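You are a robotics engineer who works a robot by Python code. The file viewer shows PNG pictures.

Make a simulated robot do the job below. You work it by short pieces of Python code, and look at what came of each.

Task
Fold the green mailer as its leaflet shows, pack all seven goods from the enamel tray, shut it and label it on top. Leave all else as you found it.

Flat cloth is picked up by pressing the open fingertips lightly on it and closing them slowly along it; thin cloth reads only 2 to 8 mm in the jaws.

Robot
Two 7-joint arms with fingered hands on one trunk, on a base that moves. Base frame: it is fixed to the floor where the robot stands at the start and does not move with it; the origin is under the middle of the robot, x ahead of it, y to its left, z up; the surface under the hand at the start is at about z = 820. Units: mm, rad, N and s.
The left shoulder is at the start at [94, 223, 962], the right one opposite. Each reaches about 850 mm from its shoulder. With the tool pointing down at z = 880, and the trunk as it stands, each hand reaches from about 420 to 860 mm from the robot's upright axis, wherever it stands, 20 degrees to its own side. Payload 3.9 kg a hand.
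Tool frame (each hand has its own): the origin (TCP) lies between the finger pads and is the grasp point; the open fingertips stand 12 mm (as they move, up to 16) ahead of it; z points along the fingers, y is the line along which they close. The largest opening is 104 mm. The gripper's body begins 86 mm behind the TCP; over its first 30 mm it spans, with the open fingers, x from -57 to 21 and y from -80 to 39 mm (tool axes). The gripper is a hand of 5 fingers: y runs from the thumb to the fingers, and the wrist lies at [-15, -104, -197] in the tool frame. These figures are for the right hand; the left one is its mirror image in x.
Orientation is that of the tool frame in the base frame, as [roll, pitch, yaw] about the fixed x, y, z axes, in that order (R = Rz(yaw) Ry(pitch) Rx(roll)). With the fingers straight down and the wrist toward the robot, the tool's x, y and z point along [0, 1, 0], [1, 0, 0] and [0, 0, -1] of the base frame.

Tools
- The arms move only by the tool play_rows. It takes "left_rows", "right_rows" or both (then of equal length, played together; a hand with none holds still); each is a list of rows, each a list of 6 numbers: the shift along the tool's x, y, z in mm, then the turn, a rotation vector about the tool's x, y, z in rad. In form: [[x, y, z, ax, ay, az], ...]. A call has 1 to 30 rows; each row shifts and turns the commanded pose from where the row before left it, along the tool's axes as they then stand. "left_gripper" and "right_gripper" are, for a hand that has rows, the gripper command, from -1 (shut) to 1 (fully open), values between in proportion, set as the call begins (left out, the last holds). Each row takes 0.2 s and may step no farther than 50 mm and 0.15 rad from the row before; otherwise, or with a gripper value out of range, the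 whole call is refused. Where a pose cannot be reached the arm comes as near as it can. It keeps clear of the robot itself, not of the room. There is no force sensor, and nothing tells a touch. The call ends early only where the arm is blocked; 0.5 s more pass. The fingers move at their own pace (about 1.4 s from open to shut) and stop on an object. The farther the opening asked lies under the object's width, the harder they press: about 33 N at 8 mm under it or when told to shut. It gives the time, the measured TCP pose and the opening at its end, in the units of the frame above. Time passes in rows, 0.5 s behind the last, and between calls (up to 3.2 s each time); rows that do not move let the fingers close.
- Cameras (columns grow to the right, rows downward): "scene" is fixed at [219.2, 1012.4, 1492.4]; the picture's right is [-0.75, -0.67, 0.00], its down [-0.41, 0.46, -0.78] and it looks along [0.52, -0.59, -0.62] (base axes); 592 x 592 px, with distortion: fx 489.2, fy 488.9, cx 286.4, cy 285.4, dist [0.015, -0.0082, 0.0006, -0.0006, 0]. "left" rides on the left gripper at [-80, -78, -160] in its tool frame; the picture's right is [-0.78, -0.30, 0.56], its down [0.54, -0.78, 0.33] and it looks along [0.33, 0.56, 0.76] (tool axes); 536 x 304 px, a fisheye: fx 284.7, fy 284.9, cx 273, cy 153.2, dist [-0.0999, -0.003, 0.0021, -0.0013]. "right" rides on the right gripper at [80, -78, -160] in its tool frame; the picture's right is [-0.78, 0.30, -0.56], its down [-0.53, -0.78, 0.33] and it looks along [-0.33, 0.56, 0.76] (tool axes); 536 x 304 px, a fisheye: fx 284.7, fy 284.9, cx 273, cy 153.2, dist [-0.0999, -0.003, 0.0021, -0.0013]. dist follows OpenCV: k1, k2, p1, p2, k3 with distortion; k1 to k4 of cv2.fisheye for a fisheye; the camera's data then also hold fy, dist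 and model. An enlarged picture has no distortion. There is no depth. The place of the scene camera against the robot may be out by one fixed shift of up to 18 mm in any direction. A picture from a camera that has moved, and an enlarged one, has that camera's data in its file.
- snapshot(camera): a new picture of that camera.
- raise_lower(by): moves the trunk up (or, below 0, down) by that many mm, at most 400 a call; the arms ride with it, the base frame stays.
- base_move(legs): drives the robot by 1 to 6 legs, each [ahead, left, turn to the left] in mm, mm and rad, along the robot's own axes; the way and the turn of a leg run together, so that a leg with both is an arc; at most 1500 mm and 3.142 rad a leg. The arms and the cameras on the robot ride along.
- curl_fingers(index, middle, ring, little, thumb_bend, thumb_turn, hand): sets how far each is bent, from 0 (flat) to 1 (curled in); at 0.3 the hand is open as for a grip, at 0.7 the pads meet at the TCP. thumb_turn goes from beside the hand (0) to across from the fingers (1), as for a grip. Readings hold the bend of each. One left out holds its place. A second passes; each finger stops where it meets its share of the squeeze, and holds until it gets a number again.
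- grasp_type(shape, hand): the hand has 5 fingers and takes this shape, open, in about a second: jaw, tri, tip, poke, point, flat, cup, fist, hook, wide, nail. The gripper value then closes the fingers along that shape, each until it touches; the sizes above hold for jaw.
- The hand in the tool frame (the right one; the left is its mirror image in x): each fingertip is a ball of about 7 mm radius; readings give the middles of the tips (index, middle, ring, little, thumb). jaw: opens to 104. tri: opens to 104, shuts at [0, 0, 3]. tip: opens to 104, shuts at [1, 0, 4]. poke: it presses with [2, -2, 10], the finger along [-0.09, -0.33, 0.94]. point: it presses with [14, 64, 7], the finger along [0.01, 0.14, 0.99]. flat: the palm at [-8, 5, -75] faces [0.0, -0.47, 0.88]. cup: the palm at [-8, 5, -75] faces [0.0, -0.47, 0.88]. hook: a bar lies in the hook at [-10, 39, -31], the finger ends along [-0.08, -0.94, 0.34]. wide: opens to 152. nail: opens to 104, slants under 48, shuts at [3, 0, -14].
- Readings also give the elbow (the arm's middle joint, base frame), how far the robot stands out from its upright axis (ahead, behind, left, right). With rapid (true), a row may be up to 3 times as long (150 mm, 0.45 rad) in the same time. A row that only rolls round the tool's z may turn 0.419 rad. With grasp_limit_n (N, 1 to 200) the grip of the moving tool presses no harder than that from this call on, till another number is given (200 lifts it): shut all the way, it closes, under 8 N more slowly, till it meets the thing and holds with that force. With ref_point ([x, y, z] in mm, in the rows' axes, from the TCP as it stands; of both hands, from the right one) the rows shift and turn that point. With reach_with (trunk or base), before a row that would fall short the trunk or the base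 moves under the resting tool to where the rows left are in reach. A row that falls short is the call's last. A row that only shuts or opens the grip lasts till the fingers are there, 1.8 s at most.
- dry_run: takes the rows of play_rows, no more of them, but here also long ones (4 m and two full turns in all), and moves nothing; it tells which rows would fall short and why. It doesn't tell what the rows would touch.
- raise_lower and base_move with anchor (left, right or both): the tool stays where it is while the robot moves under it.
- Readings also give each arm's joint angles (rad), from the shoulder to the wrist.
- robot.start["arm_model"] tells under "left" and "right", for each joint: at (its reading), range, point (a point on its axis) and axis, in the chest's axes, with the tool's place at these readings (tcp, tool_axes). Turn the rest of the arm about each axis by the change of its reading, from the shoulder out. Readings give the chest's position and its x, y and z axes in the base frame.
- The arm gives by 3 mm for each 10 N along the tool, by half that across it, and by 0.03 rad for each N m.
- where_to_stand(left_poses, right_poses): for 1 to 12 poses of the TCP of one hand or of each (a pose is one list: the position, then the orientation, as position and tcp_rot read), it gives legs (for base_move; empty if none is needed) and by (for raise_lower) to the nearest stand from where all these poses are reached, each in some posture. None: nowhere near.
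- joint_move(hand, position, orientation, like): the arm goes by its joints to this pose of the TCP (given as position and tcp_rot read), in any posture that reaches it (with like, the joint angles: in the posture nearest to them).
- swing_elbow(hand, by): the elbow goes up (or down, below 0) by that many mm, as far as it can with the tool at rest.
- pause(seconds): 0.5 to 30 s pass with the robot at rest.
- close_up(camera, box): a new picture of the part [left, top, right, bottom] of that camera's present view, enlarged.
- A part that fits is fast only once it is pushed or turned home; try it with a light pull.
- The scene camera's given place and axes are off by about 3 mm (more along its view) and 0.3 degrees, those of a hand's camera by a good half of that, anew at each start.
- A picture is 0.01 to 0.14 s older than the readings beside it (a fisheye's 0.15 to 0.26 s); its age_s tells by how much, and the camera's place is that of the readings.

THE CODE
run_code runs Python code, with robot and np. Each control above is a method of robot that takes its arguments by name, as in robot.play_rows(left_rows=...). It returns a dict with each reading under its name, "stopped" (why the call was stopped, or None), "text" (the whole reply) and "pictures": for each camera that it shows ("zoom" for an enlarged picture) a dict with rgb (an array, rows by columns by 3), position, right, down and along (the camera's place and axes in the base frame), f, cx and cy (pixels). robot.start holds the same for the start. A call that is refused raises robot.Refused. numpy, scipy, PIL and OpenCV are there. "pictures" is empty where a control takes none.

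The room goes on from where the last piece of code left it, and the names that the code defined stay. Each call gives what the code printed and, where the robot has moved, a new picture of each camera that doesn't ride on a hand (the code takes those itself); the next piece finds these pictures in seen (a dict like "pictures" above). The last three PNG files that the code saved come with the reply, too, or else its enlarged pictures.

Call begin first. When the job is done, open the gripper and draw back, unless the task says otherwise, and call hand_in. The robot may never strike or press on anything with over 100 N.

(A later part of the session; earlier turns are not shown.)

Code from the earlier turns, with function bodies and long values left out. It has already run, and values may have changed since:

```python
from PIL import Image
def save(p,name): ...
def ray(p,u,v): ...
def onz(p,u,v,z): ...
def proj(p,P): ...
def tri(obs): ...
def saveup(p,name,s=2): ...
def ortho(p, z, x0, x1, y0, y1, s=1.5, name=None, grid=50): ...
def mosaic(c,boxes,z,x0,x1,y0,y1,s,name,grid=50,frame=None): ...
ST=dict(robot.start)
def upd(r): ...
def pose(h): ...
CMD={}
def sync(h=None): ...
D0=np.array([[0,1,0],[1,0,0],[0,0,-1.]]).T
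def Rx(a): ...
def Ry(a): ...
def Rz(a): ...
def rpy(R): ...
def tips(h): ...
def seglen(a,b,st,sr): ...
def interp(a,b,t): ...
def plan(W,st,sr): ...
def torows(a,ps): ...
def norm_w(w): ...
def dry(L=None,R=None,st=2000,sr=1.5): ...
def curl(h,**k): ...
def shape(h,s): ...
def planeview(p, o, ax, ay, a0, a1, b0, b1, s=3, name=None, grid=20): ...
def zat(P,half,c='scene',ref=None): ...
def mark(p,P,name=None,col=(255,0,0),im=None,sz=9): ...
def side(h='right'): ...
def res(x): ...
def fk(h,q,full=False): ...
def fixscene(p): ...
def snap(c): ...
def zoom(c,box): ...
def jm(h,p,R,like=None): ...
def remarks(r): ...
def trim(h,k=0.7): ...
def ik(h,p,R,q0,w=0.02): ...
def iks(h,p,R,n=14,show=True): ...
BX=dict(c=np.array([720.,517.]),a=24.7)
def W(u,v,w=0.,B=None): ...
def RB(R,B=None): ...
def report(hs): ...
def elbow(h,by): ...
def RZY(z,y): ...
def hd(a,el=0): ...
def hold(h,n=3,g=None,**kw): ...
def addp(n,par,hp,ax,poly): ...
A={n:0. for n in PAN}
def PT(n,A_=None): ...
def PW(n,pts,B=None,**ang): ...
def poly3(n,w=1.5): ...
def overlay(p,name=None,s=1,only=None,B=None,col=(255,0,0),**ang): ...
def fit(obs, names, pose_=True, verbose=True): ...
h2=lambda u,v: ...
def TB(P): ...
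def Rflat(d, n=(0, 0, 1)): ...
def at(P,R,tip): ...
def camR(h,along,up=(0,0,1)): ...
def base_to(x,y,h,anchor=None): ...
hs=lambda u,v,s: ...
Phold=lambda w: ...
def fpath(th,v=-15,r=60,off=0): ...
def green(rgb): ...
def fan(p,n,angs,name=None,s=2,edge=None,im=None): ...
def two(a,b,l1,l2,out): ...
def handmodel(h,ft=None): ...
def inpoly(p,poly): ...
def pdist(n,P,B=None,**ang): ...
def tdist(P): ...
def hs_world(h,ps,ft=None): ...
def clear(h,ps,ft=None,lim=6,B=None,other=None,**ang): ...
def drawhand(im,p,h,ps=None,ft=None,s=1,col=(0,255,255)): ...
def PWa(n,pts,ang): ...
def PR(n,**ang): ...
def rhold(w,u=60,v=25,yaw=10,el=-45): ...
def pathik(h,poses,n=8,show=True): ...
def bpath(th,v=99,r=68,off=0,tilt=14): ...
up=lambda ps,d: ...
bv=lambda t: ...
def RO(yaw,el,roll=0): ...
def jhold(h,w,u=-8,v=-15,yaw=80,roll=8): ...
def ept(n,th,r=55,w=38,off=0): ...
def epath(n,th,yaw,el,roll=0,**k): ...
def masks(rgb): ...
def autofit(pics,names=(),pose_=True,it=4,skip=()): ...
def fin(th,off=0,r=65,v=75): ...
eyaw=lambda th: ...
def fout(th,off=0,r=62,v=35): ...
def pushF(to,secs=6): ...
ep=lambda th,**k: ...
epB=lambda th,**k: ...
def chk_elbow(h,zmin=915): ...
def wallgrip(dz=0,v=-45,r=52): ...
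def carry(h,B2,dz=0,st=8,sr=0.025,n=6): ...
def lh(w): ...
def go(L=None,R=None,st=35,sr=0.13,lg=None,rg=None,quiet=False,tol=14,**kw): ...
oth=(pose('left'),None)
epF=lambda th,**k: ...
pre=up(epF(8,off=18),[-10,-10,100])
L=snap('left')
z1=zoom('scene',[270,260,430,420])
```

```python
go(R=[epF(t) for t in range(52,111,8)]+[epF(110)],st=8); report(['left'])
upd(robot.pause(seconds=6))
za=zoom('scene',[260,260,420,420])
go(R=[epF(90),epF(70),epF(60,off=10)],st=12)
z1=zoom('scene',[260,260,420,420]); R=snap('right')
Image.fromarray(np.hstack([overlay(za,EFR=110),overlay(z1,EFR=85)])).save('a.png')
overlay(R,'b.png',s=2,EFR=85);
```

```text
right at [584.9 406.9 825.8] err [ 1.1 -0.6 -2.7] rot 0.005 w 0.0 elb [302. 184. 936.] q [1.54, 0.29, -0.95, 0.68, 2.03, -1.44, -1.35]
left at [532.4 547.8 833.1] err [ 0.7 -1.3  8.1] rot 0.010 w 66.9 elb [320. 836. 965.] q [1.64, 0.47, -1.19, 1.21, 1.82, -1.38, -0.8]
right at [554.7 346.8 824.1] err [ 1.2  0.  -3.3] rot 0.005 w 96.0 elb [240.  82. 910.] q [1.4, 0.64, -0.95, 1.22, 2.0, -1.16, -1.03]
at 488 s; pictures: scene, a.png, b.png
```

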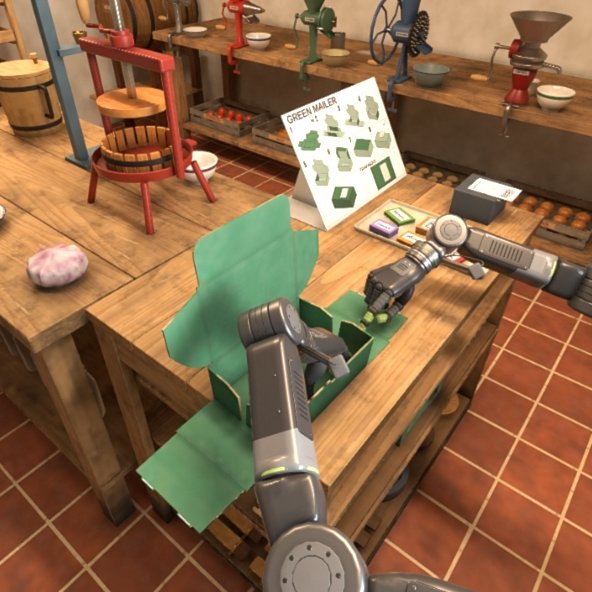

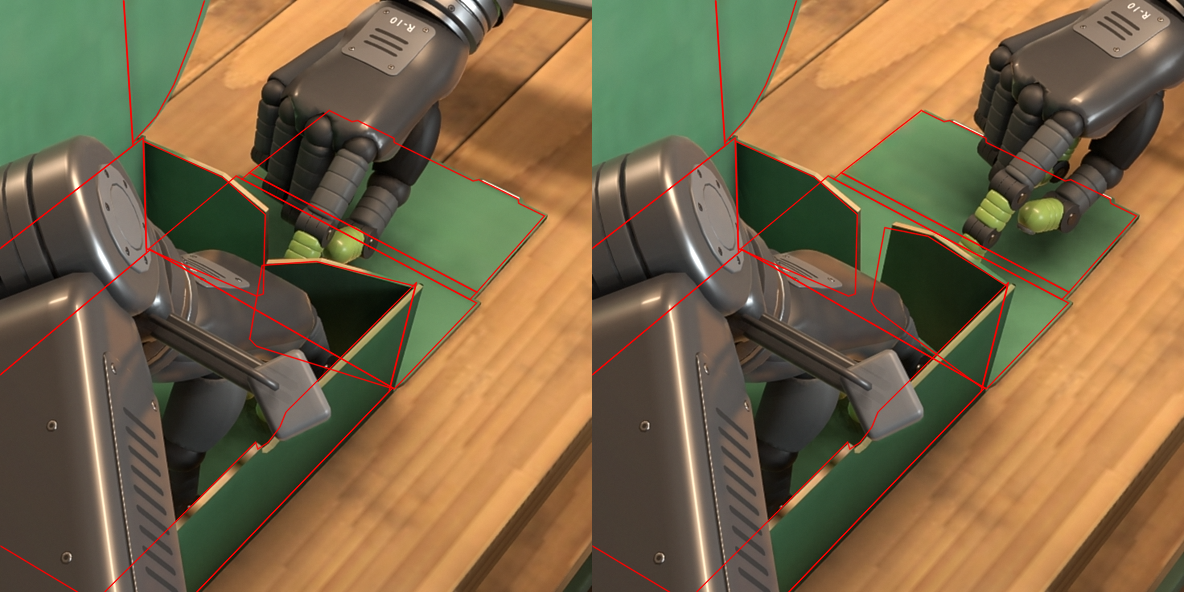

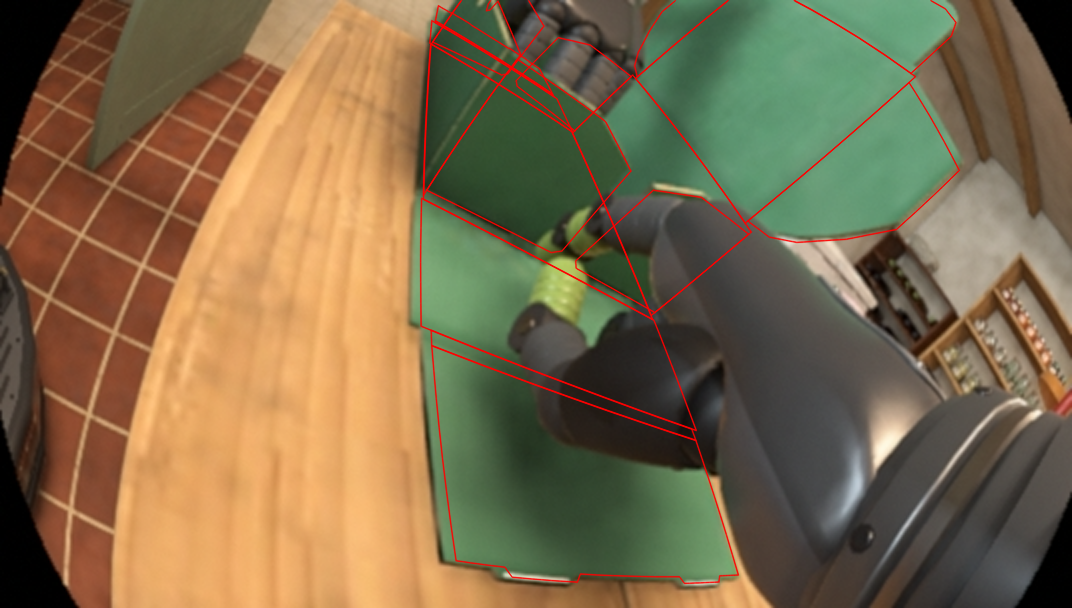

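```python
A['EFR']=85.; A['F']=84.5
go(R=up(CMD['right'],[-60,-60,130])); go(R=((380,230,980),RO(40,-60)))
def lh2(w,u=-55,v=-10): return (W(u,v,w),RB(Ry(3)@Rz(-86)@D0))
go(L=lh(22),st=8); go(L=lh2(22),st=8)
go(L=lh2(22,-55-118),st=8)
BX['c']=W(-110,0)[:2]
go(L=lh2(22,-45))
z1=zoom('scene',[150,210,530,590]); autofit([z1],['K','Lid']); overlay(z1,'a.png',s=1.6); print(TB(W(0,0)))
```

```text
right at [494.1 286.7 955.6] err [ 0.6 -0.1 -1.8] rot 0.006 w 96.0 elb [206.  24. 962.] q [1.55, 0.86, -0.87, 1.43, 2.11, -1.32, -0.82]
right at [379.9 230.1 977.6] err [-0.1  0.1 -2.4] rot 0.000 w 96.0 elb [  -4.  -53. 1011.] q [1.34, 1.58, -0.77, 2.22, 1.89, -0.67, -0.12]
left at [532.7 547.3 844.1] err [ 1.1 -1.7  2.1] rot 0.008 w 70.2 elb [323. 832. 972.] q [1.66, 0.46, -1.19, 1.19, 1.83, -1.41, -0.79]
left at [532.4 555.2 842.5] err [ 0.9 -1.8  0.5] rot 0.007 w 70.2 elb [316. 845. 969.] q [1.65, 0.5, -1.19, 1.24, 1.8, -1.37, -0.72]
left at [413.8 553.  843.2] err [ 0.3 -1.5  1.2] rot 0.008 w 70.3 elb [280. 910. 957.] q [1.59, 0.72, -1.18, 1.82, 1.76, -1.27, -0.37]
left at [430.2 554.4 843.2] err [-1.3 -0.5  1.2] rot 0.009 w 70.3 elb [284. 902. 958.] q [1.59, 0.7, -1.18, 1.74, 1.77, -1.29, -0.42]
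fit c [482.1 566.8] a 1.3 {'K': 86.4, 'Lid': -1.4} med res 1.1 320
[  57.5 -115.6]
at 497 s; pictures: scene, a.png
```

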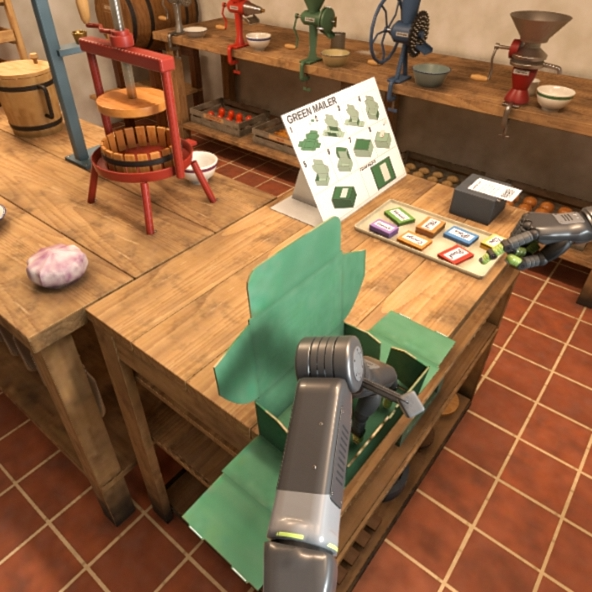

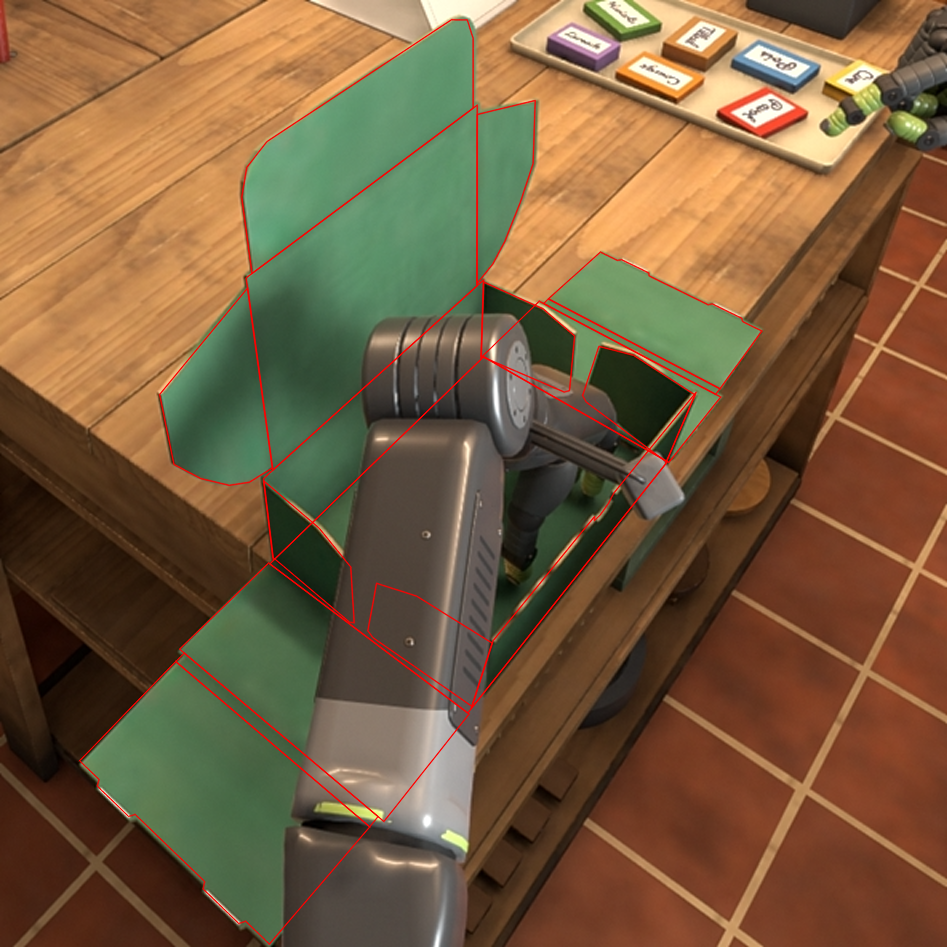

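```python
go(L=lh2(22,-55-8-7),st=6); BX['c']=W(-7,0)[:2]
def lh3(w,u=-8,v=-25,yaw=-80,roll=4): return (W(u,v,w),RB(Ry(-roll)@Rz(yaw)@D0))
go(L=[lh2(22,-40),lh3(40)])
base_to(-135,470,0.0,anchor='left'); sync('left')
go(L=lh3(25)); trim('left')
z1=zoom('scene',[150,210,530,590]); autofit([z1],['K','Lid']); print(TB(W(-77.5,-178)))
go(L=lh3(6),st=5)
curl('right',index=0.0); upd(robot.pause(seconds=0.7)); STK={'right':np.array(ST['right_fingertips'])}; STK['left']=STK['right']*[-1,1,1]; print(STK['right'],ST['right_bend'])
oth=(pose('left'),None)
def sR(th,off=0,u=-66,r=60):
    R=RB(Rx(-th*0.45)@Rflat(hd(15,-12)))
    return at(PW('SR',(u,-118-r,-7-off),SR=th),R,STK['right'][0])
print(clear('right',sR(0,10),lim=10))
for th in(0,10,30,60,88): print(th,clear('right',sR(th),lim=8,SR=th,other=oth))
pathik('right',[sR(0,10,u=-110),sR(0,10)]+[sR(t) for t in range(0,91,30)]);print(ST['right_joint angles'],pose('right')[0])
```

```text
left at [412.7 555.4 842.8] err [0.4 0.2 0.8] rot 0.010 w 70.3 elb [279. 911. 961.] q [1.58, 0.73, -1.18, 1.82, 1.75, -1.27, -0.37]
left at [467.9 538.2 861.1] err [ 0.3 -3.2  1.1] rot 0.007 w 70.3 elb [293. 891. 975.] q [1.66, 0.66, -1.21, 1.72, 1.63, -1.22, -0.33]
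[] None [-130.4, 472.2, -0.005]
left at [468.4 543.1 844.2] err [ 0.8  1.7 -0.8] rot 0.007 w 70.3 elb [226. 845. 964.] q [1.64, 0.54, -1.18, 1.39, 1.68, -1.26, -0.61]
fit c [480.8 567.2] a 1.3 {'K': 86.2, 'Lid': -1.1} med res 1.0 313
[ -24.3 -291.8]
left at [471.1 541.1 835.2] err [-2.3 -0.9  9.2] rot 0.002 w 72.4 elb [231. 842. 961.] q [1.61, 0.52, -1.18, 1.36, 1.66, -1.24, -0.63]
[[ 11.   96.  -25.1]
 [ -9.1  -6.9 -57.1]
 [-25.   -9.1 -63.6]
 [-36.2  -9.9 -67.4]
 [ 18.2  30.6 -26.6]] [0.0, 1.0, 1.0, 1.0, 0.98, 0.87]
SR:idx2 1, GR:idx2 10, table:idxT 6
0 SR:idx2 -7, SR:idxT 0, GR:idx2 8, table:idxT 6
10 SR:idx2 -7, SR:idxT -0, GR:idx2 7, table:idxT 6
30 SR:idx2 -6, SR:idxT 0, GR:idx2 6
60 SR:idx2 -5, SR:idxT 0, GR:idx2 4
88 F:idx2 2, EFR:idx2 1, EFR:idxT 4, SR:idx2 -3, SR:idxT 0, GR:idx2 4
True 0.07 [0.03, 0.14, -0.27, 2.45, 0.03, -1.05, 0.06] [0.69, 0.01, -0.65, 2.35, -0.42, -1.81, -0.3] [-105.6  204.7  683.3] [ 98.2 254.6 719.6]
True 0.07 [0.33, 0.68, -0.68, 2.45, -0.16, -1.09, 0.79] [0.77, 0.11, -0.73, 2.35, -0.34, -1.87, -0.16] [-20.3  49.3 744.8] [120.9 221.7 734.2]
False 0.00 [1.27, 0.94, -1.73, 2.45, 2.86, 1.26, -1.57] [0.94, 0.28, -0.95, 2.35, 2.86, 1.93, -3.0] [116.1 -10.2 897.6] [156.5 170.3 772. ]
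[1.339, 1.574, -0.773, 2.217, 1.888, -0.672, -0.117] [326.3 222.  977.7]
at 506 s; pictures: scene, 384_zoom.png
```

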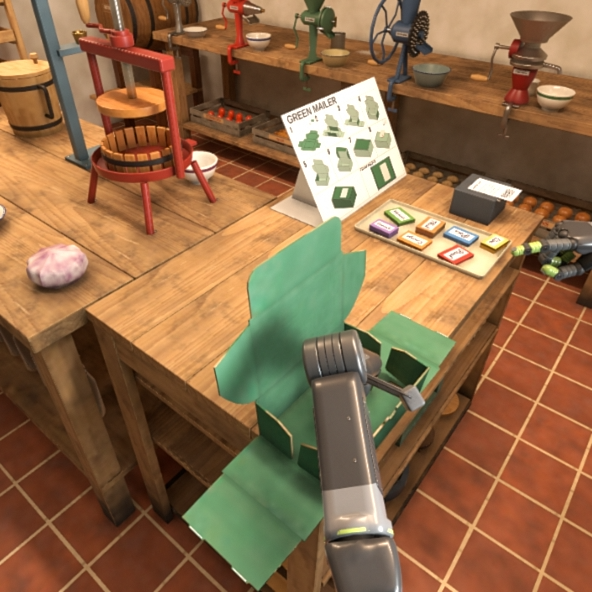

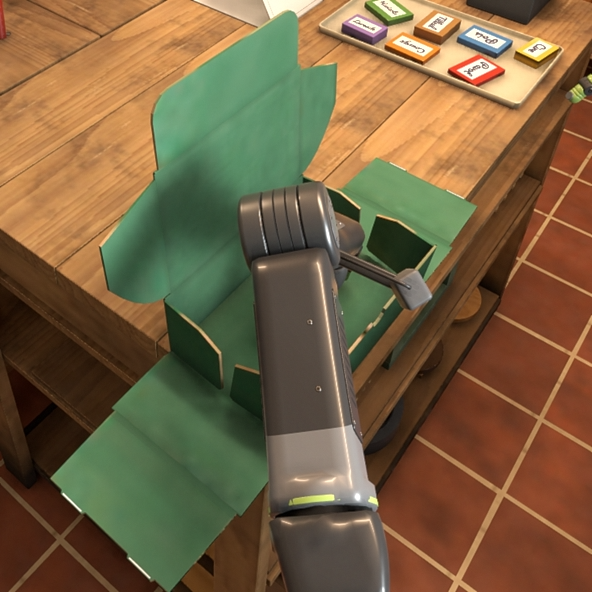

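```python
LL=[(45.5,39.5),(49.5,46),(46.5,41.3),(36.5,28.7)]
def sR(th,off=0,u=-65,r=60):
    R=RB(Rflat(hd(np.interp(th,[0,40],[35,45]),np.interp(th,[0,20,88],[-3,-3,-25]))))
    return at(PW('SR',(u,-118-r,-7-off),SR=th),R,STK['right'][0])
print(clear('right',sR(0,10),lim=10))
for th in(0,10,30,60,88): print(th,clear('right',sR(th),lim=8,SR=th,other=oth))
pathik('right',[sR(0,10,u=-100),sR(0,10)]+[sR(t) for t in range(0,91,30)]);
```

```text
SR:idx2 5, GR:idx2 8, table:idxT 5
0 SR:idx2 -5, SR:idxT 0, GR:idx2 2, IR:idx2 8, table:idxT 5
10 SR:idx2 -3, SR:idxT -0, GR:idx2 2, IR:idx2 7, table:idxT 5
30 SR:idx2 -0, SR:idxT 0, GR:idx2 3, IR:idx2 7
60 SR:idxT 0, SR:idx2 3, GR:idx2 6
88 EFR:idxT 4, SR:idxT 0, SR:idx2 6
True 0.30 [0.51, 1.02, -0.83, 2.21, -0.13, -0.38, 1.03] [1.36, 0.96, -1.12, 2.16, 1.07, -0.89, 0.41] [  1.2 -28.3 833.3] [125.8 -13.9 926.2]
True 0.30 [0.09, 0.12, 0.05, 2.21, 0.89, -0.94, -0.66] [1.04, 0.8, -0.72, 2.16, 1.03, -1.12, 0.25] [-87.3 203.1 681.5] [121.2  17.4 853.9]
True 0.10 [0.27, 0.84, -0.49, 2.21, -2.76, 0.41, -2.77] [1.78, 1.01, -1.62, 2.16, -2.08, 0.66, -2.55] [-35.9   6.8 780.3] [ 130.4  -22.7 1000.8]
True 0.09 [0.27, 0.84, -0.5, 2.21, -2.77, 0.41, -2.76] [1.78, 1.01, -1.62, 2.16, -2.08, 0.66, -2.55] [-35.2   6.  781.2] [ 130.4  -22.7 1000.8]
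True 0.05 [0.29, 0.86, -0.53, 2.21, -2.81, 0.4, -2.7] [1.78, 1.01, -1.62, 2.16, -2.08, 0.66, -2.55] [-31.7   1.6 786.4] [ 130.4  -22.7 1000.3]
at 506 s; pictures: none, as the robot has not moved
```

```python
p0=sR(0,14,u=-115)
way=[up(p0,[0,-40,130]),p0]
r=dry(R=way+[sR(0,12)]+[sR(t) for t in range(0,91,15)])
if 'every row' in r['text']:
    go(R=way); trim('right')
    go(R=sR(0,14),st=12); trim('right')
    R=snap('right'); overlay(R,'b.png',s=2)
    go(R=[sR(t) for t in range(0,31,6)],st=6); report(['left'])
    z1=zoom('scene',[330,290,510,470]); overlay(z1,'a.png',s=1.3,SR=30)
```

```text
every row is in reach
right fingertips at the last pose, as now bent (base frame): [[419.0, 439.0, 882.0], [358.0, 347.0, 882.0], [367.0, 333.0, 887.0], [375.0, 323.0, 891.0], [370.0, 398.0, 865.0]]
right at [328.7 341.6 721.8] err [-0.7 -1.5  3. ] rot 0.004 w 50.8 elb [ -3. -35. 847.] q [0.51, 1.08, -0.89, 2.25, -0.29, -0.39, 1.21]
right at [380.1 343.3 718.4] err [ 0.7 -1.  -0.4] rot 0.005 w 50.8 elb [ 31. -24. 845.] q [0.7, 1.01, -0.98, 2.1, -0.15, -0.35, 1.13]
right at [380.7 341.2 765.3] err [-1.4  1.1 -2.1] rot 0.006 w 54.4 elb [ 62. -41. 914.] q [1.13, 1.14, -1.29, 2.13, 0.23, -0.26, 0.98]
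left at [472.4 538.8 835.1] err [-1.  -3.2  9.1] rot 0.005 w 70.0 elb [233. 839. 962.] q [1.62, 0.52, -1.18, 1.36, 1.66, -1.24, -0.62]
at 513 s; pictures: scene, b.png, a.png
```

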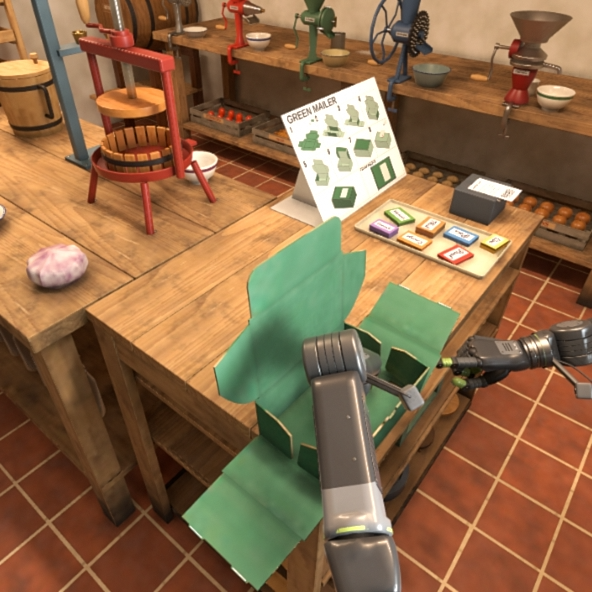

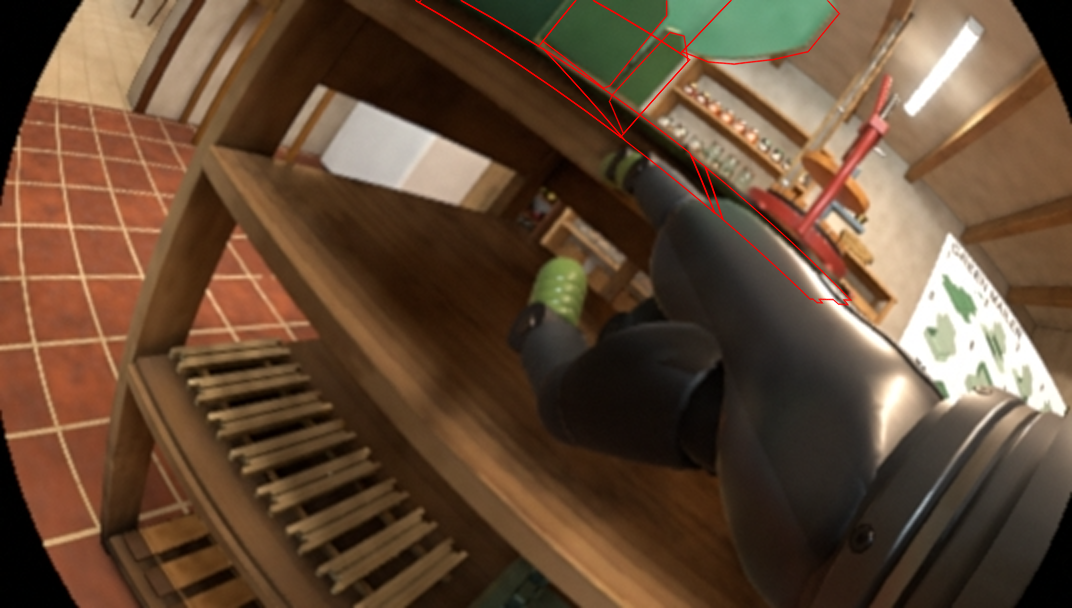

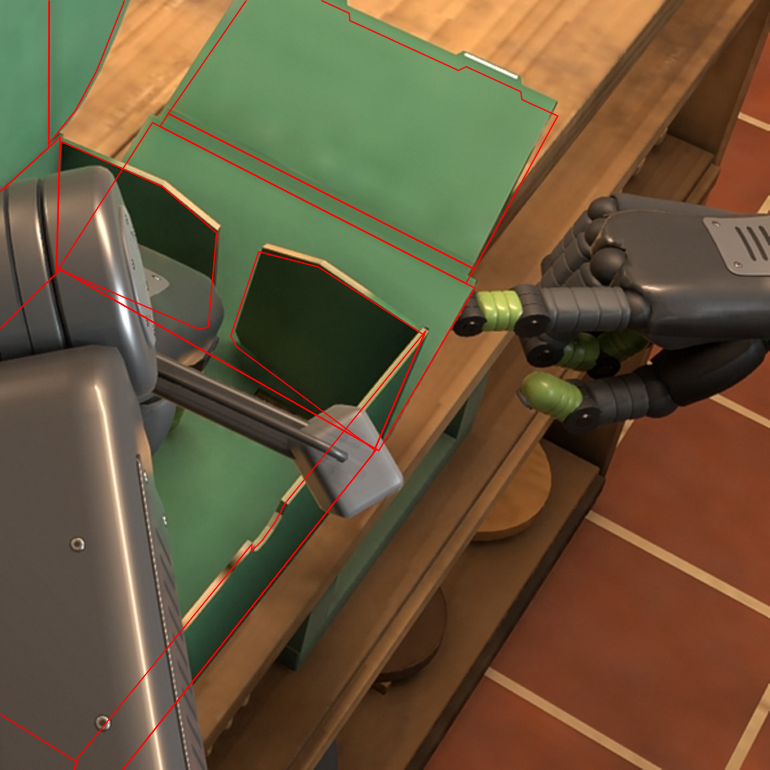

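```python
su=lambda t:np.interp(t,[30,60],[-65,-35])
def sR2(th,off=0):
    R=RB(Rflat(hd(np.interp(th,[30,60],[42,55]),np.interp(th,[30,88],[-6,-25]))))
    return at(PW('SR',(su(th),-118-60,-7-off),SR=th),R,STK['right'][0])
for th in(36,48,60,88): print(th,clear('right',sR2(th),lim=6,SR=th,other=oth))
go(R=[sR2(t) for t in range(36,85,6)]+[sR2(88)],st=7); report(['left'])
upd(robot.pause(seconds=4))
z1=zoom('scene',[300,260,500,460]); overlay(z1,'a.png',s=1.5,SR=88)
L=snap('left'); overlay(L,'b.png',s=2,SR=88);R=snap('right'); overlay(R,'c.png',s=2,SR=88);
```

```text
36 SR:idxT -5, SR:idx2 -3, GR:idx2 -1, IR:idx2 1
48 SR:idxT -4, SR:idx2 -1, GR:idx2 1, IR:idx2 3
60 SR:idxT -4, SR:idx2 1, GR:idx2 3
88 EFR:idxT -1, SR:idxT -2, SR:idx2 5
right at [410.6 361.4 827. ] err [-0.6 -0.3 -1.7] rot 0.017 w 55.7 elb [ 152.   46. 1155.] q [2.45, 0.7, -2.55, 1.93, 0.31, 0.08, 1.55]
left at [472.8 538.9 834.9] err [-0.6 -3.1  8.9] rot 0.005 w 69.6 elb [232. 839. 961.] q [1.61, 0.52, -1.19, 1.36, 1.66, -1.24, -0.63]
at 522 s; pictures: scene, a.png, b.png, c.png
```

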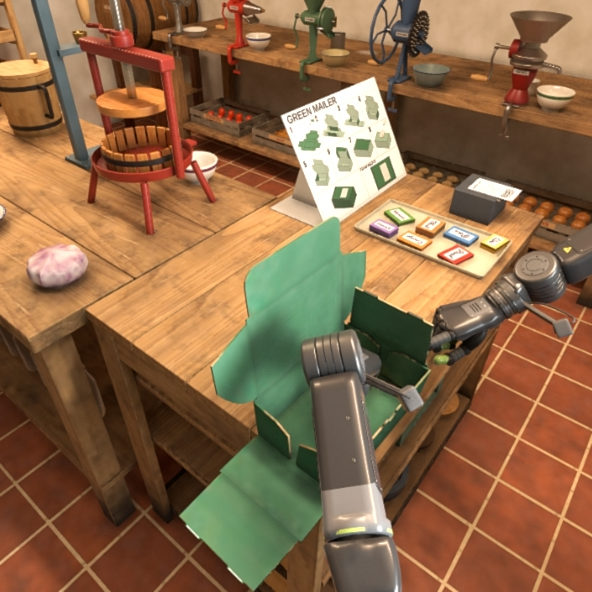

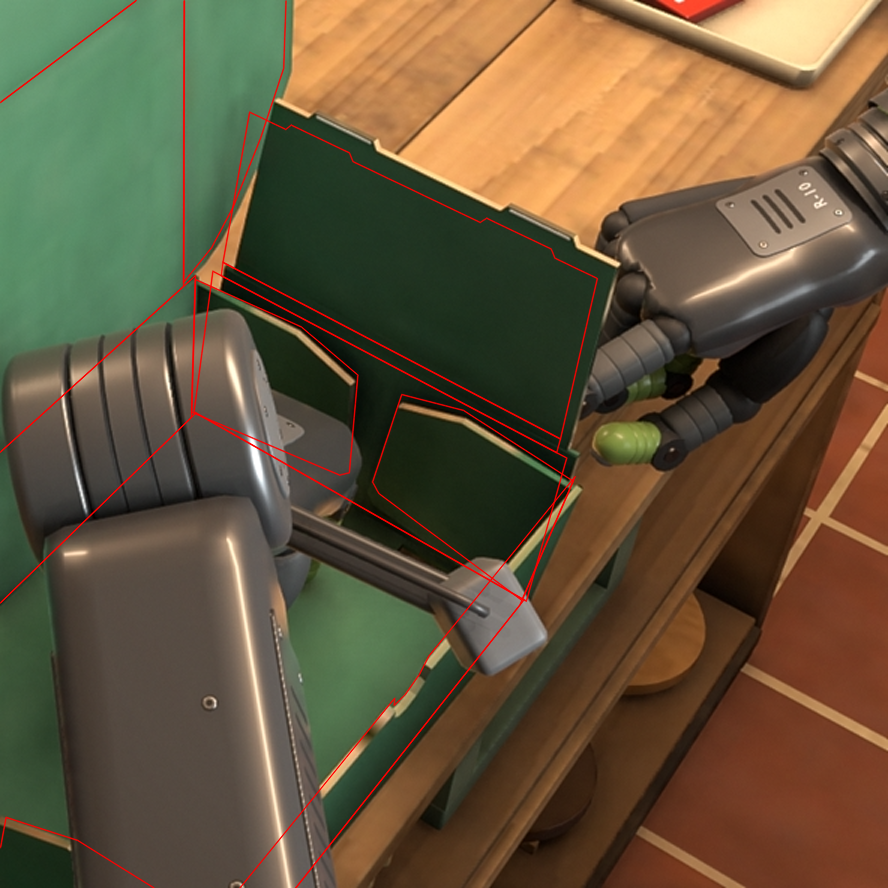

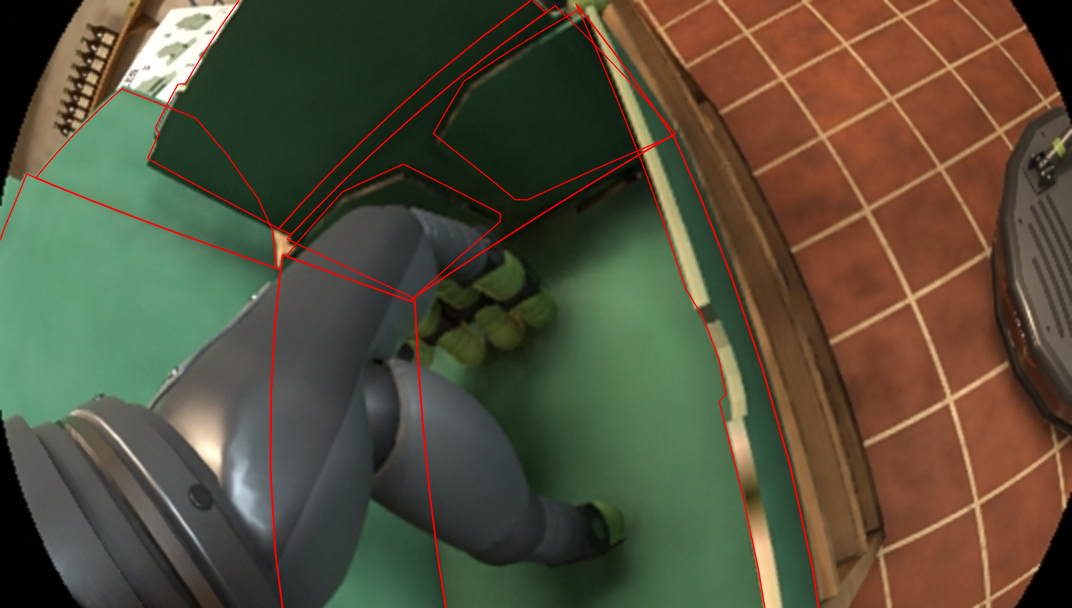

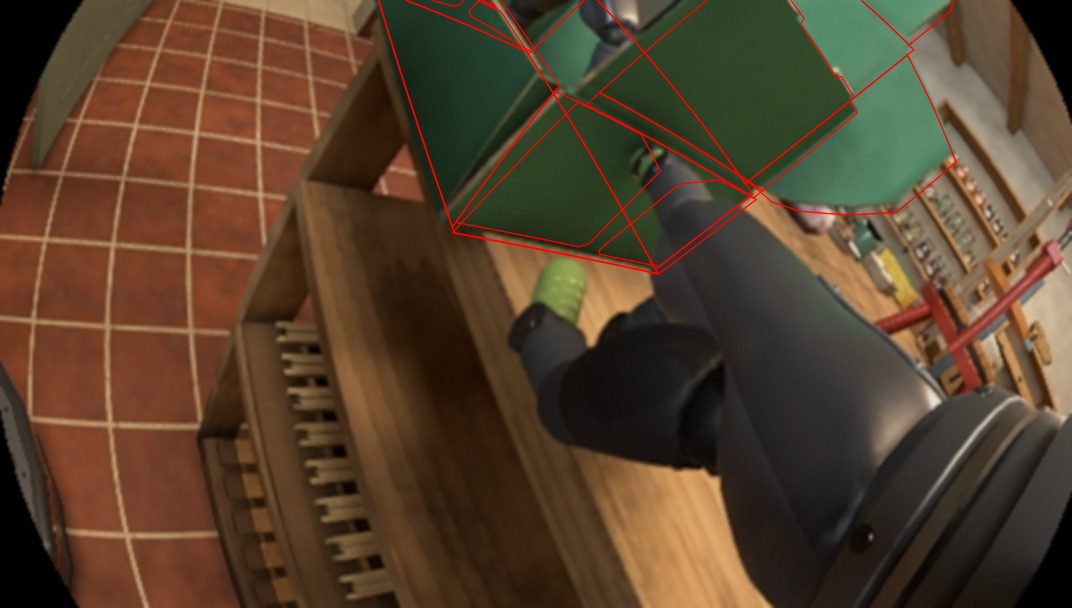

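```python
go(R=[sR2(75),sR2(55),up(sR2(55),[-50,-50,30])],st=12)
go(R=up(CMD['right'],[-10,-10,130]))
go(L=lh3(25),st=8); go(L=lh3(25,v=42,u=-5)); trim('left')
z1=zoom('scene',[150,210,530,590]); A['SR']=60; autofit([z1],['K','Lid','SR']); overlay(z1,'a.png',s=1.6)
go(L=lh3(6,v=42,u=-5),st=5)
shape('right','jaw')
def jawtips(h,width):
    k=np.clip(width/104,0,1); o=np.array([[6,59,3],[-11,59,4],[-28,60,0],[-43,57,-19],[0,-60,2.]]); c=np.array([[6,7,4],[-11,7,4],[-27,8,0],[-42,10,-12],[0,-8,3.]])
    f=c+(o-c)*k
    if h=='left': f[:,0]*=-1
    return f
def roll_pose(side,phi,S=90,r=55,u=-8,dT=0,dP=0):
    s=1 if side=='L' else -1; ang={'S'+side:S,'G'+side:phi/2,'I'+side:phi/2}
    Rr,t=PT('I'+side,{**A,**ang}); P=Rr@np.array([0,s*(203+r),-7-dP])+t; P=np.array([s*P[1],P[2]])
    if phi<55:
        tt=np.radians(np.interp(phi,[0,55],[50,42])); T=P+79*np.array([np.cos(tt),-np.sin(tt)])
    else:
        T=np.array([127.+dT,np.interp(phi,[55,90,120,150,180],[66,60,54,41,27])])
    D=np.linalg.norm(P-T); y2=(P-T)/D; z2=np.array([-y2[1],y2[0]])
    if z2[1]>0: z2=-z2
    M=(P+T)/2-3.3*z2
    R=RB(RZY((0,s*z2[0],z2[1]),(0,s*y2[0],y2[1])))
    return (W(u,s*M[0],M[1]),R),D-14.5,ang
oth=(pose('left'),None)
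for phi,S in[(0,62),(10,75),(20,90),(40,90),(54,90),(60,90),(75,90),(90,90),(105,90),(120,90),(135,90),(150,90),(165,90),(180,90)]:
    ps,wd,ang=roll_pose('R',phi,S); print(phi,'%.0f'%wd,ps[0],clear('right',ps,jawtips('right',wd),lim=3,other=oth,EFR=90,EBR=90,**ang))
```

```text
right at [359.4 290.6 827.9] err [-1.3 -0.8 -0.5] rot 0.006 w 50.8 elb [  55.  -51. 1076.] q [2.48, 1.18, -2.57, 2.12, 0.02, 0.12, 1.52]
right at [349.3 282.5 956.2] err [-1.4  1.1 -2.2] rot 0.005 w 50.8 elb [  12.  -62. 1095.] q [2.83, 1.26, -2.47, 2.13, -0.81, 0.43, 2.61]
left at [473.1 541.4 846.2] err [-0.3 -0.6  1.2] rot 0.005 w 70.5 elb [233. 843. 962.] q [1.64, 0.53, -1.16, 1.37, 1.67, -1.26, -0.61]
left at [473.6 608.6 843.5] err [-1.2 -0.5 -1.5] rot 0.005 w 70.5 elb [210. 874. 963.] q [1.61, 0.65, -1.13, 1.37, 1.74, -1.31, -0.74]
fit c [480.6 569.2] a 0.4 {'K': 85.1, 'Lid': -0.5, 'SR': 64.0} med res 1.0 331
left at [476.  608.3 835.2] err [ 0.8 -2.9  9.2] rot 0.004 w 70.8 elb [210. 876. 960.] q [1.59, 0.64, -1.13, 1.35, 1.73, -1.31, -0.78]
0 64 [474.3 350.  913. ] IR:mid2 -1, IR:midT -0, IR:idxT 0, IR:ringT 1, IR:ring2 1, IR:idx2 2
10 65 [474.  387.9 930.4] IR:midT -0, IR:idxT 0, IR:ringT 2
20 64 [473.6 433.9 934.3] IR:midT -1, IR:idxT 0, IR:ringT 3
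40 65 [473.5 451.8 928.5] IR:midT -1, IR:idxT -0
54 65 [473.4 462.3 920.9] IR:midT -1, IR:idxT -0
60 64 [473.4 467.8 915.1] SR:thT 1, IR:midT -1, IR:idxT -0
75 64 [473.3 472.3 907.7] SR:thT 1, IR:midT -1, IR:idxT -0
90 62 [473.3 475.2 899.5] SR:thT 1, IR:midT -1, IR:idxT -0
105 58 [473.3 476.1 890.5] SR:thT 1, IR:midT -1, IR:idxT -0
120 53 [473.3 475.2 881.7] SR:thT 1, IR:midT -1, IR:idxT -0
135 46 [473.3 472.2 871.7] SR:thT 1, SR:th2 3, IR:midT -1, IR:idxT -0, IR:ringT 3, HAND mid1-mid1 25
150 36 [473.4 467.7 862.8] SR:thT 1, SR:th2 2, IR:midT -1, IR:idxT -0, IR:ringT 2, HAND mid1-mid1 23
165 24 [473.4 461.7 855. ] SR:thT 1, SR:th2 2, IR:midT -0, IR:idxT -0, IR:ringT 2
180 10 [473.5 454.7 849. ] SR:thT 1, IR:midT -0, IR:idxT -0, IR:ringT 1, IR:idx2 3
at 531 s; pictures: scene, a.png
```

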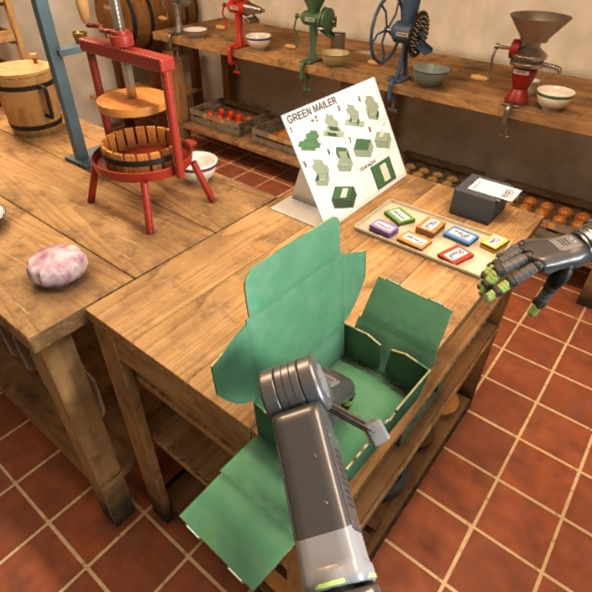

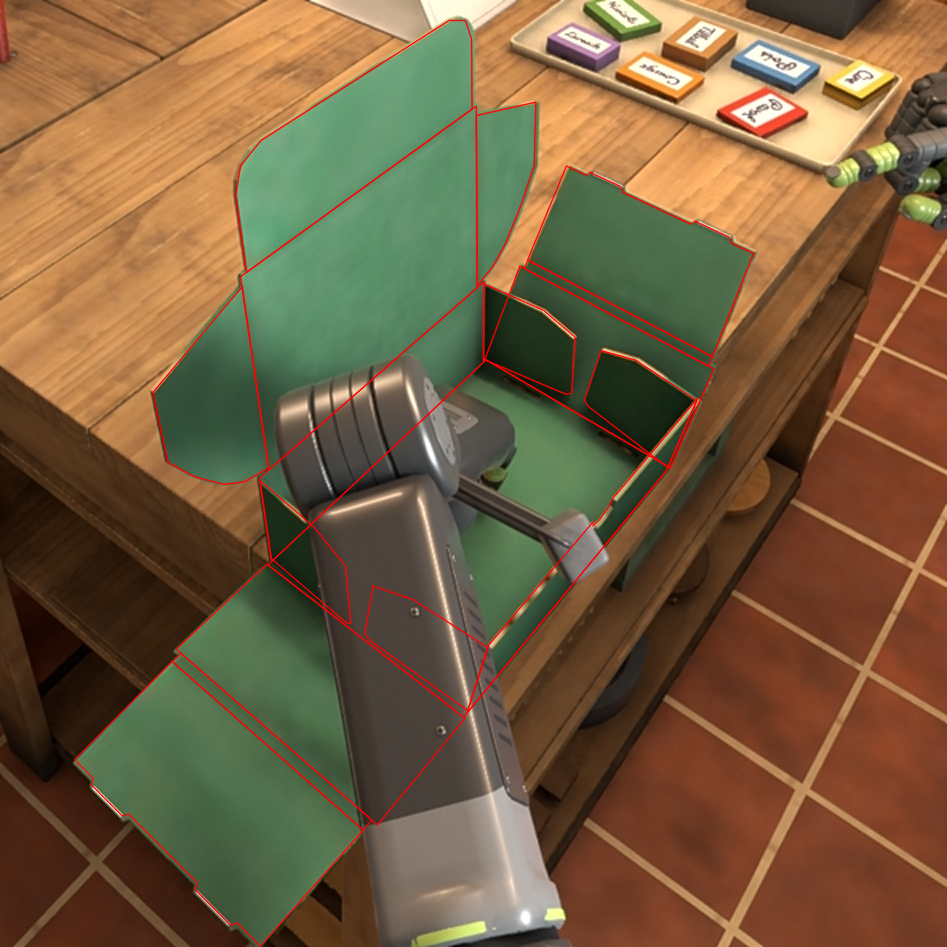

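```python
seq=[(0,60),(5,68),(10,75),(15,83),(20,90),(30,90),(40,90),(50,90),(60,90),(70,90),(80,90),(90,90)]
ps0=roll_pose('R',0,60,dP=20)[0]
rs=pathik('right',[ps0]+[roll_pose('R',*x)[0] for x in [(20,90),(60,90),(120,90),(180,90)]])
print(ST['right_joint angles'])
```

```text
True 0.67 [1.72, 0.71, -1.62, 1.0, -0.02, 1.28, 1.46] [1.93, 0.26, -1.64, 1.03, -1.04, 1.24, 2.26] [197.8  43.7 982.2] [ 257.2  176.4 1043.7]
True 0.58 [1.33, 0.58, -0.71, 1.0, -0.75, 1.42, 1.81] [1.92, 0.27, -1.63, 1.03, -1.05, 1.25, 2.27] [195.8  75.6 889.3] [ 257.4  176.3 1041.4]
True 0.52 [1.28, 0.51, -0.53, 1.0, -0.91, 1.49, 1.87] [1.92, 0.27, -1.62, 1.03, -1.06, 1.25, 2.27] [198.   91.4 873.2] [ 257.5  176.3 1040.7]
False 0.00 [1.97, 0.65, -2.16, 1.01, -2.73, -1.33, -1.9] [2.3, 0.16, -2.57, 1.15, -2.86, -0.89, -1.61] [ 206.8   57.5 1037.4] [ 231.4  201.7 1146. ]
False 0.00 [1.97, 0.65, -2.16, 1.01, -2.73, -1.33, -1.89] [2.3, 0.16, -2.57, 1.15, -2.86, -0.89, -1.61] [ 206.7   57.3 1037.1] [ 231.4  201.7 1146. ]
[2.82, 1.257, -2.47, 2.126, -0.808, 0.426, 2.601]
at 531 s; pictures: none, as the robot has not moved
```

```python
gv=lambda wd: float(np.clip(2*wd/104-1,-1,1))
jm('right',*up(ps0,[-30,-20,70]),like=[1.72,0.71,-1.62,1.0,-0.02,1.28,1.46])
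go(R=ps0,rg=gv(64.5)); trim('right'); hold('right',2)
go(R=[roll_pose('R',*x)[0] for x in seq[:7]],st=7); report(['left'])
za=zoom('scene',[300,260,500,460])
go(R=[roll_pose('R',*x)[0] for x in seq[7:]],st=6); report(['left']); print(ST['right_fingertips'])
z1=zoom('scene',[300,260,500,460]); L=snap('left'); R=snap('right')
a1=dict(SR=90,GR=20,IR=20,EFR=90,EBR=90);a2=dict(SR=90,GR=45,IR=45,EFR=90,EBR=90)
Image.fromarray(np.hstack([overlay(za,**a1),overlay(z1,**a2)])).save('a.png')
overlay(R,'b.png',s=2,**a2);
```

```text
[] None
[444.9 307.6 969.8] [1.838, 0.866, -1.576, 1.203, -0.056, 1.248, 1.613]
right at [475.7 330.1 900.5] err [1.2 1.6 0.1] rot 0.006 w 65.4 elb [197.  43. 978.] q [1.7, 0.73, -1.57, 1.02, -0.06, 1.28, 1.49]
right at [473.1 451.6 930.2] err [-0.4 -0.2  1.7] rot 0.008 w 66.1 elb [ 227.   86. 1004.] q [1.81, 0.58, -1.6, 1.18, -0.14, 0.98, 1.64]
left at [476.8 609.4 834.5] err [ 1.6 -1.8  8.5] rot 0.010 w 70.3 elb [212. 875. 964.] q [1.62, 0.65, -1.16, 1.36, 1.74, -1.3, -0.77]
right at [471.8 474.5 899.9] err [-1.5 -0.7  0.4] rot 0.004 w 65.4 elb [ 241.  120. 1056.] q [1.99, 0.45, -1.81, 1.17, -0.33, 0.94, 1.84]
left at [476.8 609.8 834.4] err [ 1.6 -1.4  8.4] rot 0.009 w 68.0 elb [212. 875. 964.] q [1.62, 0.65, -1.16, 1.36, 1.74, -1.3, -0.77]
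[[6.1, 39.3, 3.6], [-10.9, 39.1, 4.3], [-27.8, 40.8, -0.1], [-41.8, 41.5, -11.3], [0.0, -40.3, 3.5]]
at 542 s; pictures: scene, a.png, b.png
```

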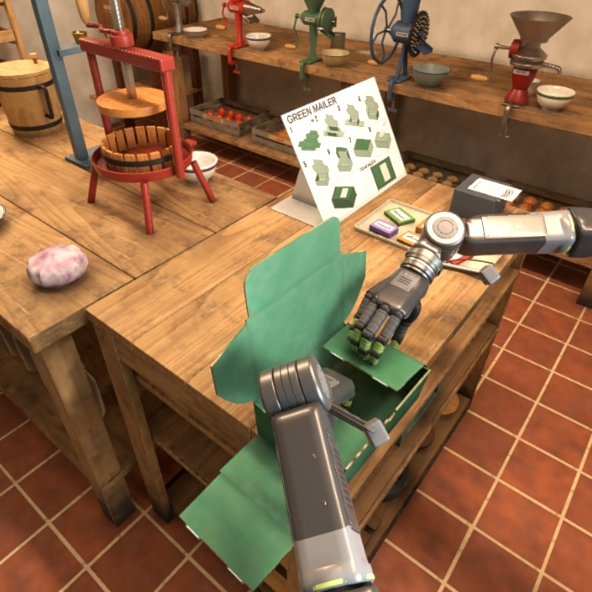

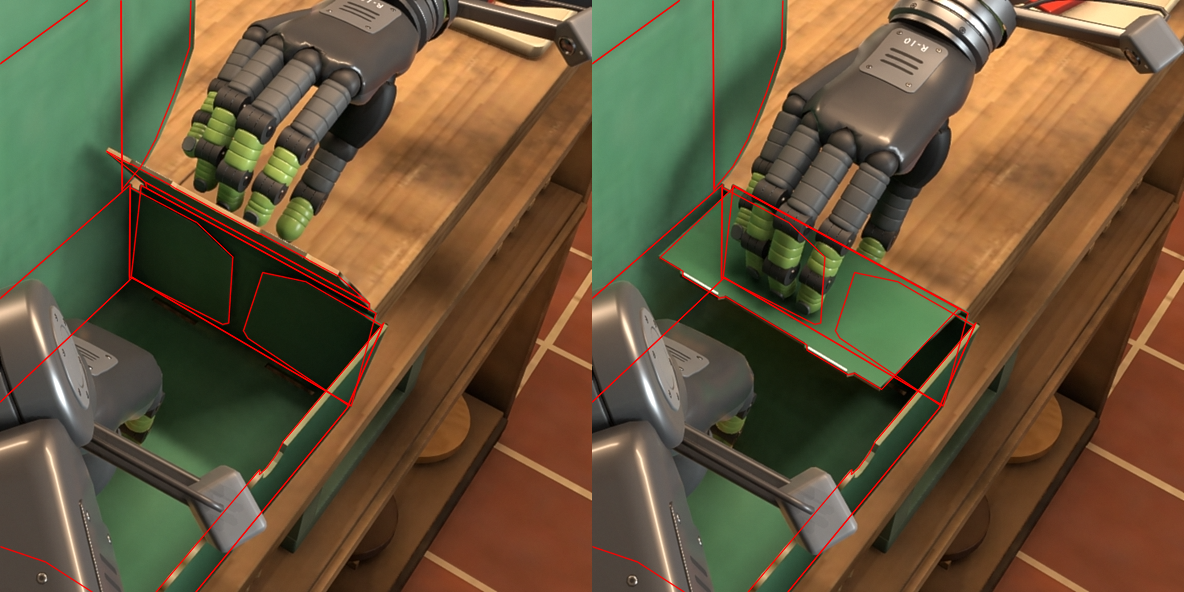

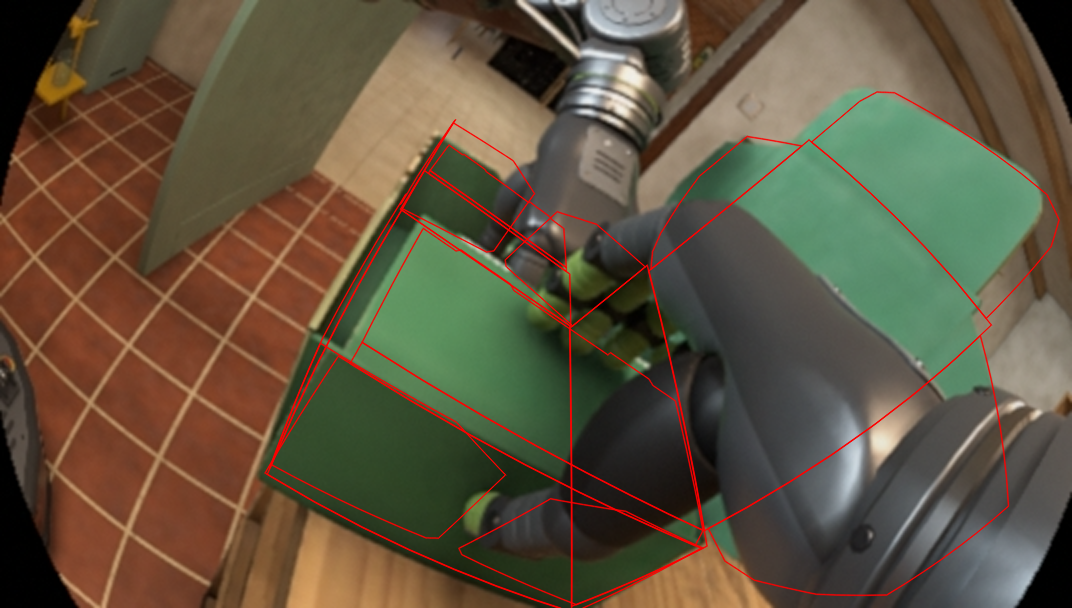

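```python
def roll_to(side,phis,**k):
    h='left' if side=='L' else 'right'
    for phi in phis:
        ps,wd,ang=roll_pose(side,phi,**k)
        go(**{side:ps,side.lower()+'g':gv(wd)},st=5,quiet=True)
        print(phi,'want %.0f'%wd,'got',ST[h+'_gripper_width'],pose(h)[0]-CMD[h][0],np.array(ST[h+'_fingertips'])[:,1])
    return ang
ang=roll_to('R',[105,120,135,150])
z1=zoom('scene',[310,300,460,450]); R=snap('right'); L=snap('left')
overlay(z1,'a.png',s=1.5,EFR=90,EBR=90,**ang); overlay(R,'b.png',s=2,EFR=90,EBR=90,**ang); saveup(L,'c.png')
```

```text
105 want 58 got 41.8 [-0.1 -2.4 -0.4] [ 26.9  28.1  26.6  28.3 -26.2]
120 want 53 got 49.5 [-2.   0.3  2. ] [ 31.5  32.8  31.1  32.9 -31.9]
135 want 46 got 46.9 [-1.4  1.   0.6] [ 30.2  31.4  30.2  32.3 -31.8]
150 want 36 got 34.0 [-0.5  1.5  2. ] [ 24.9  26.2  24.4  22.9 -21.2]
at 546 s; pictures: scene, a.png, b.png, c.png
```

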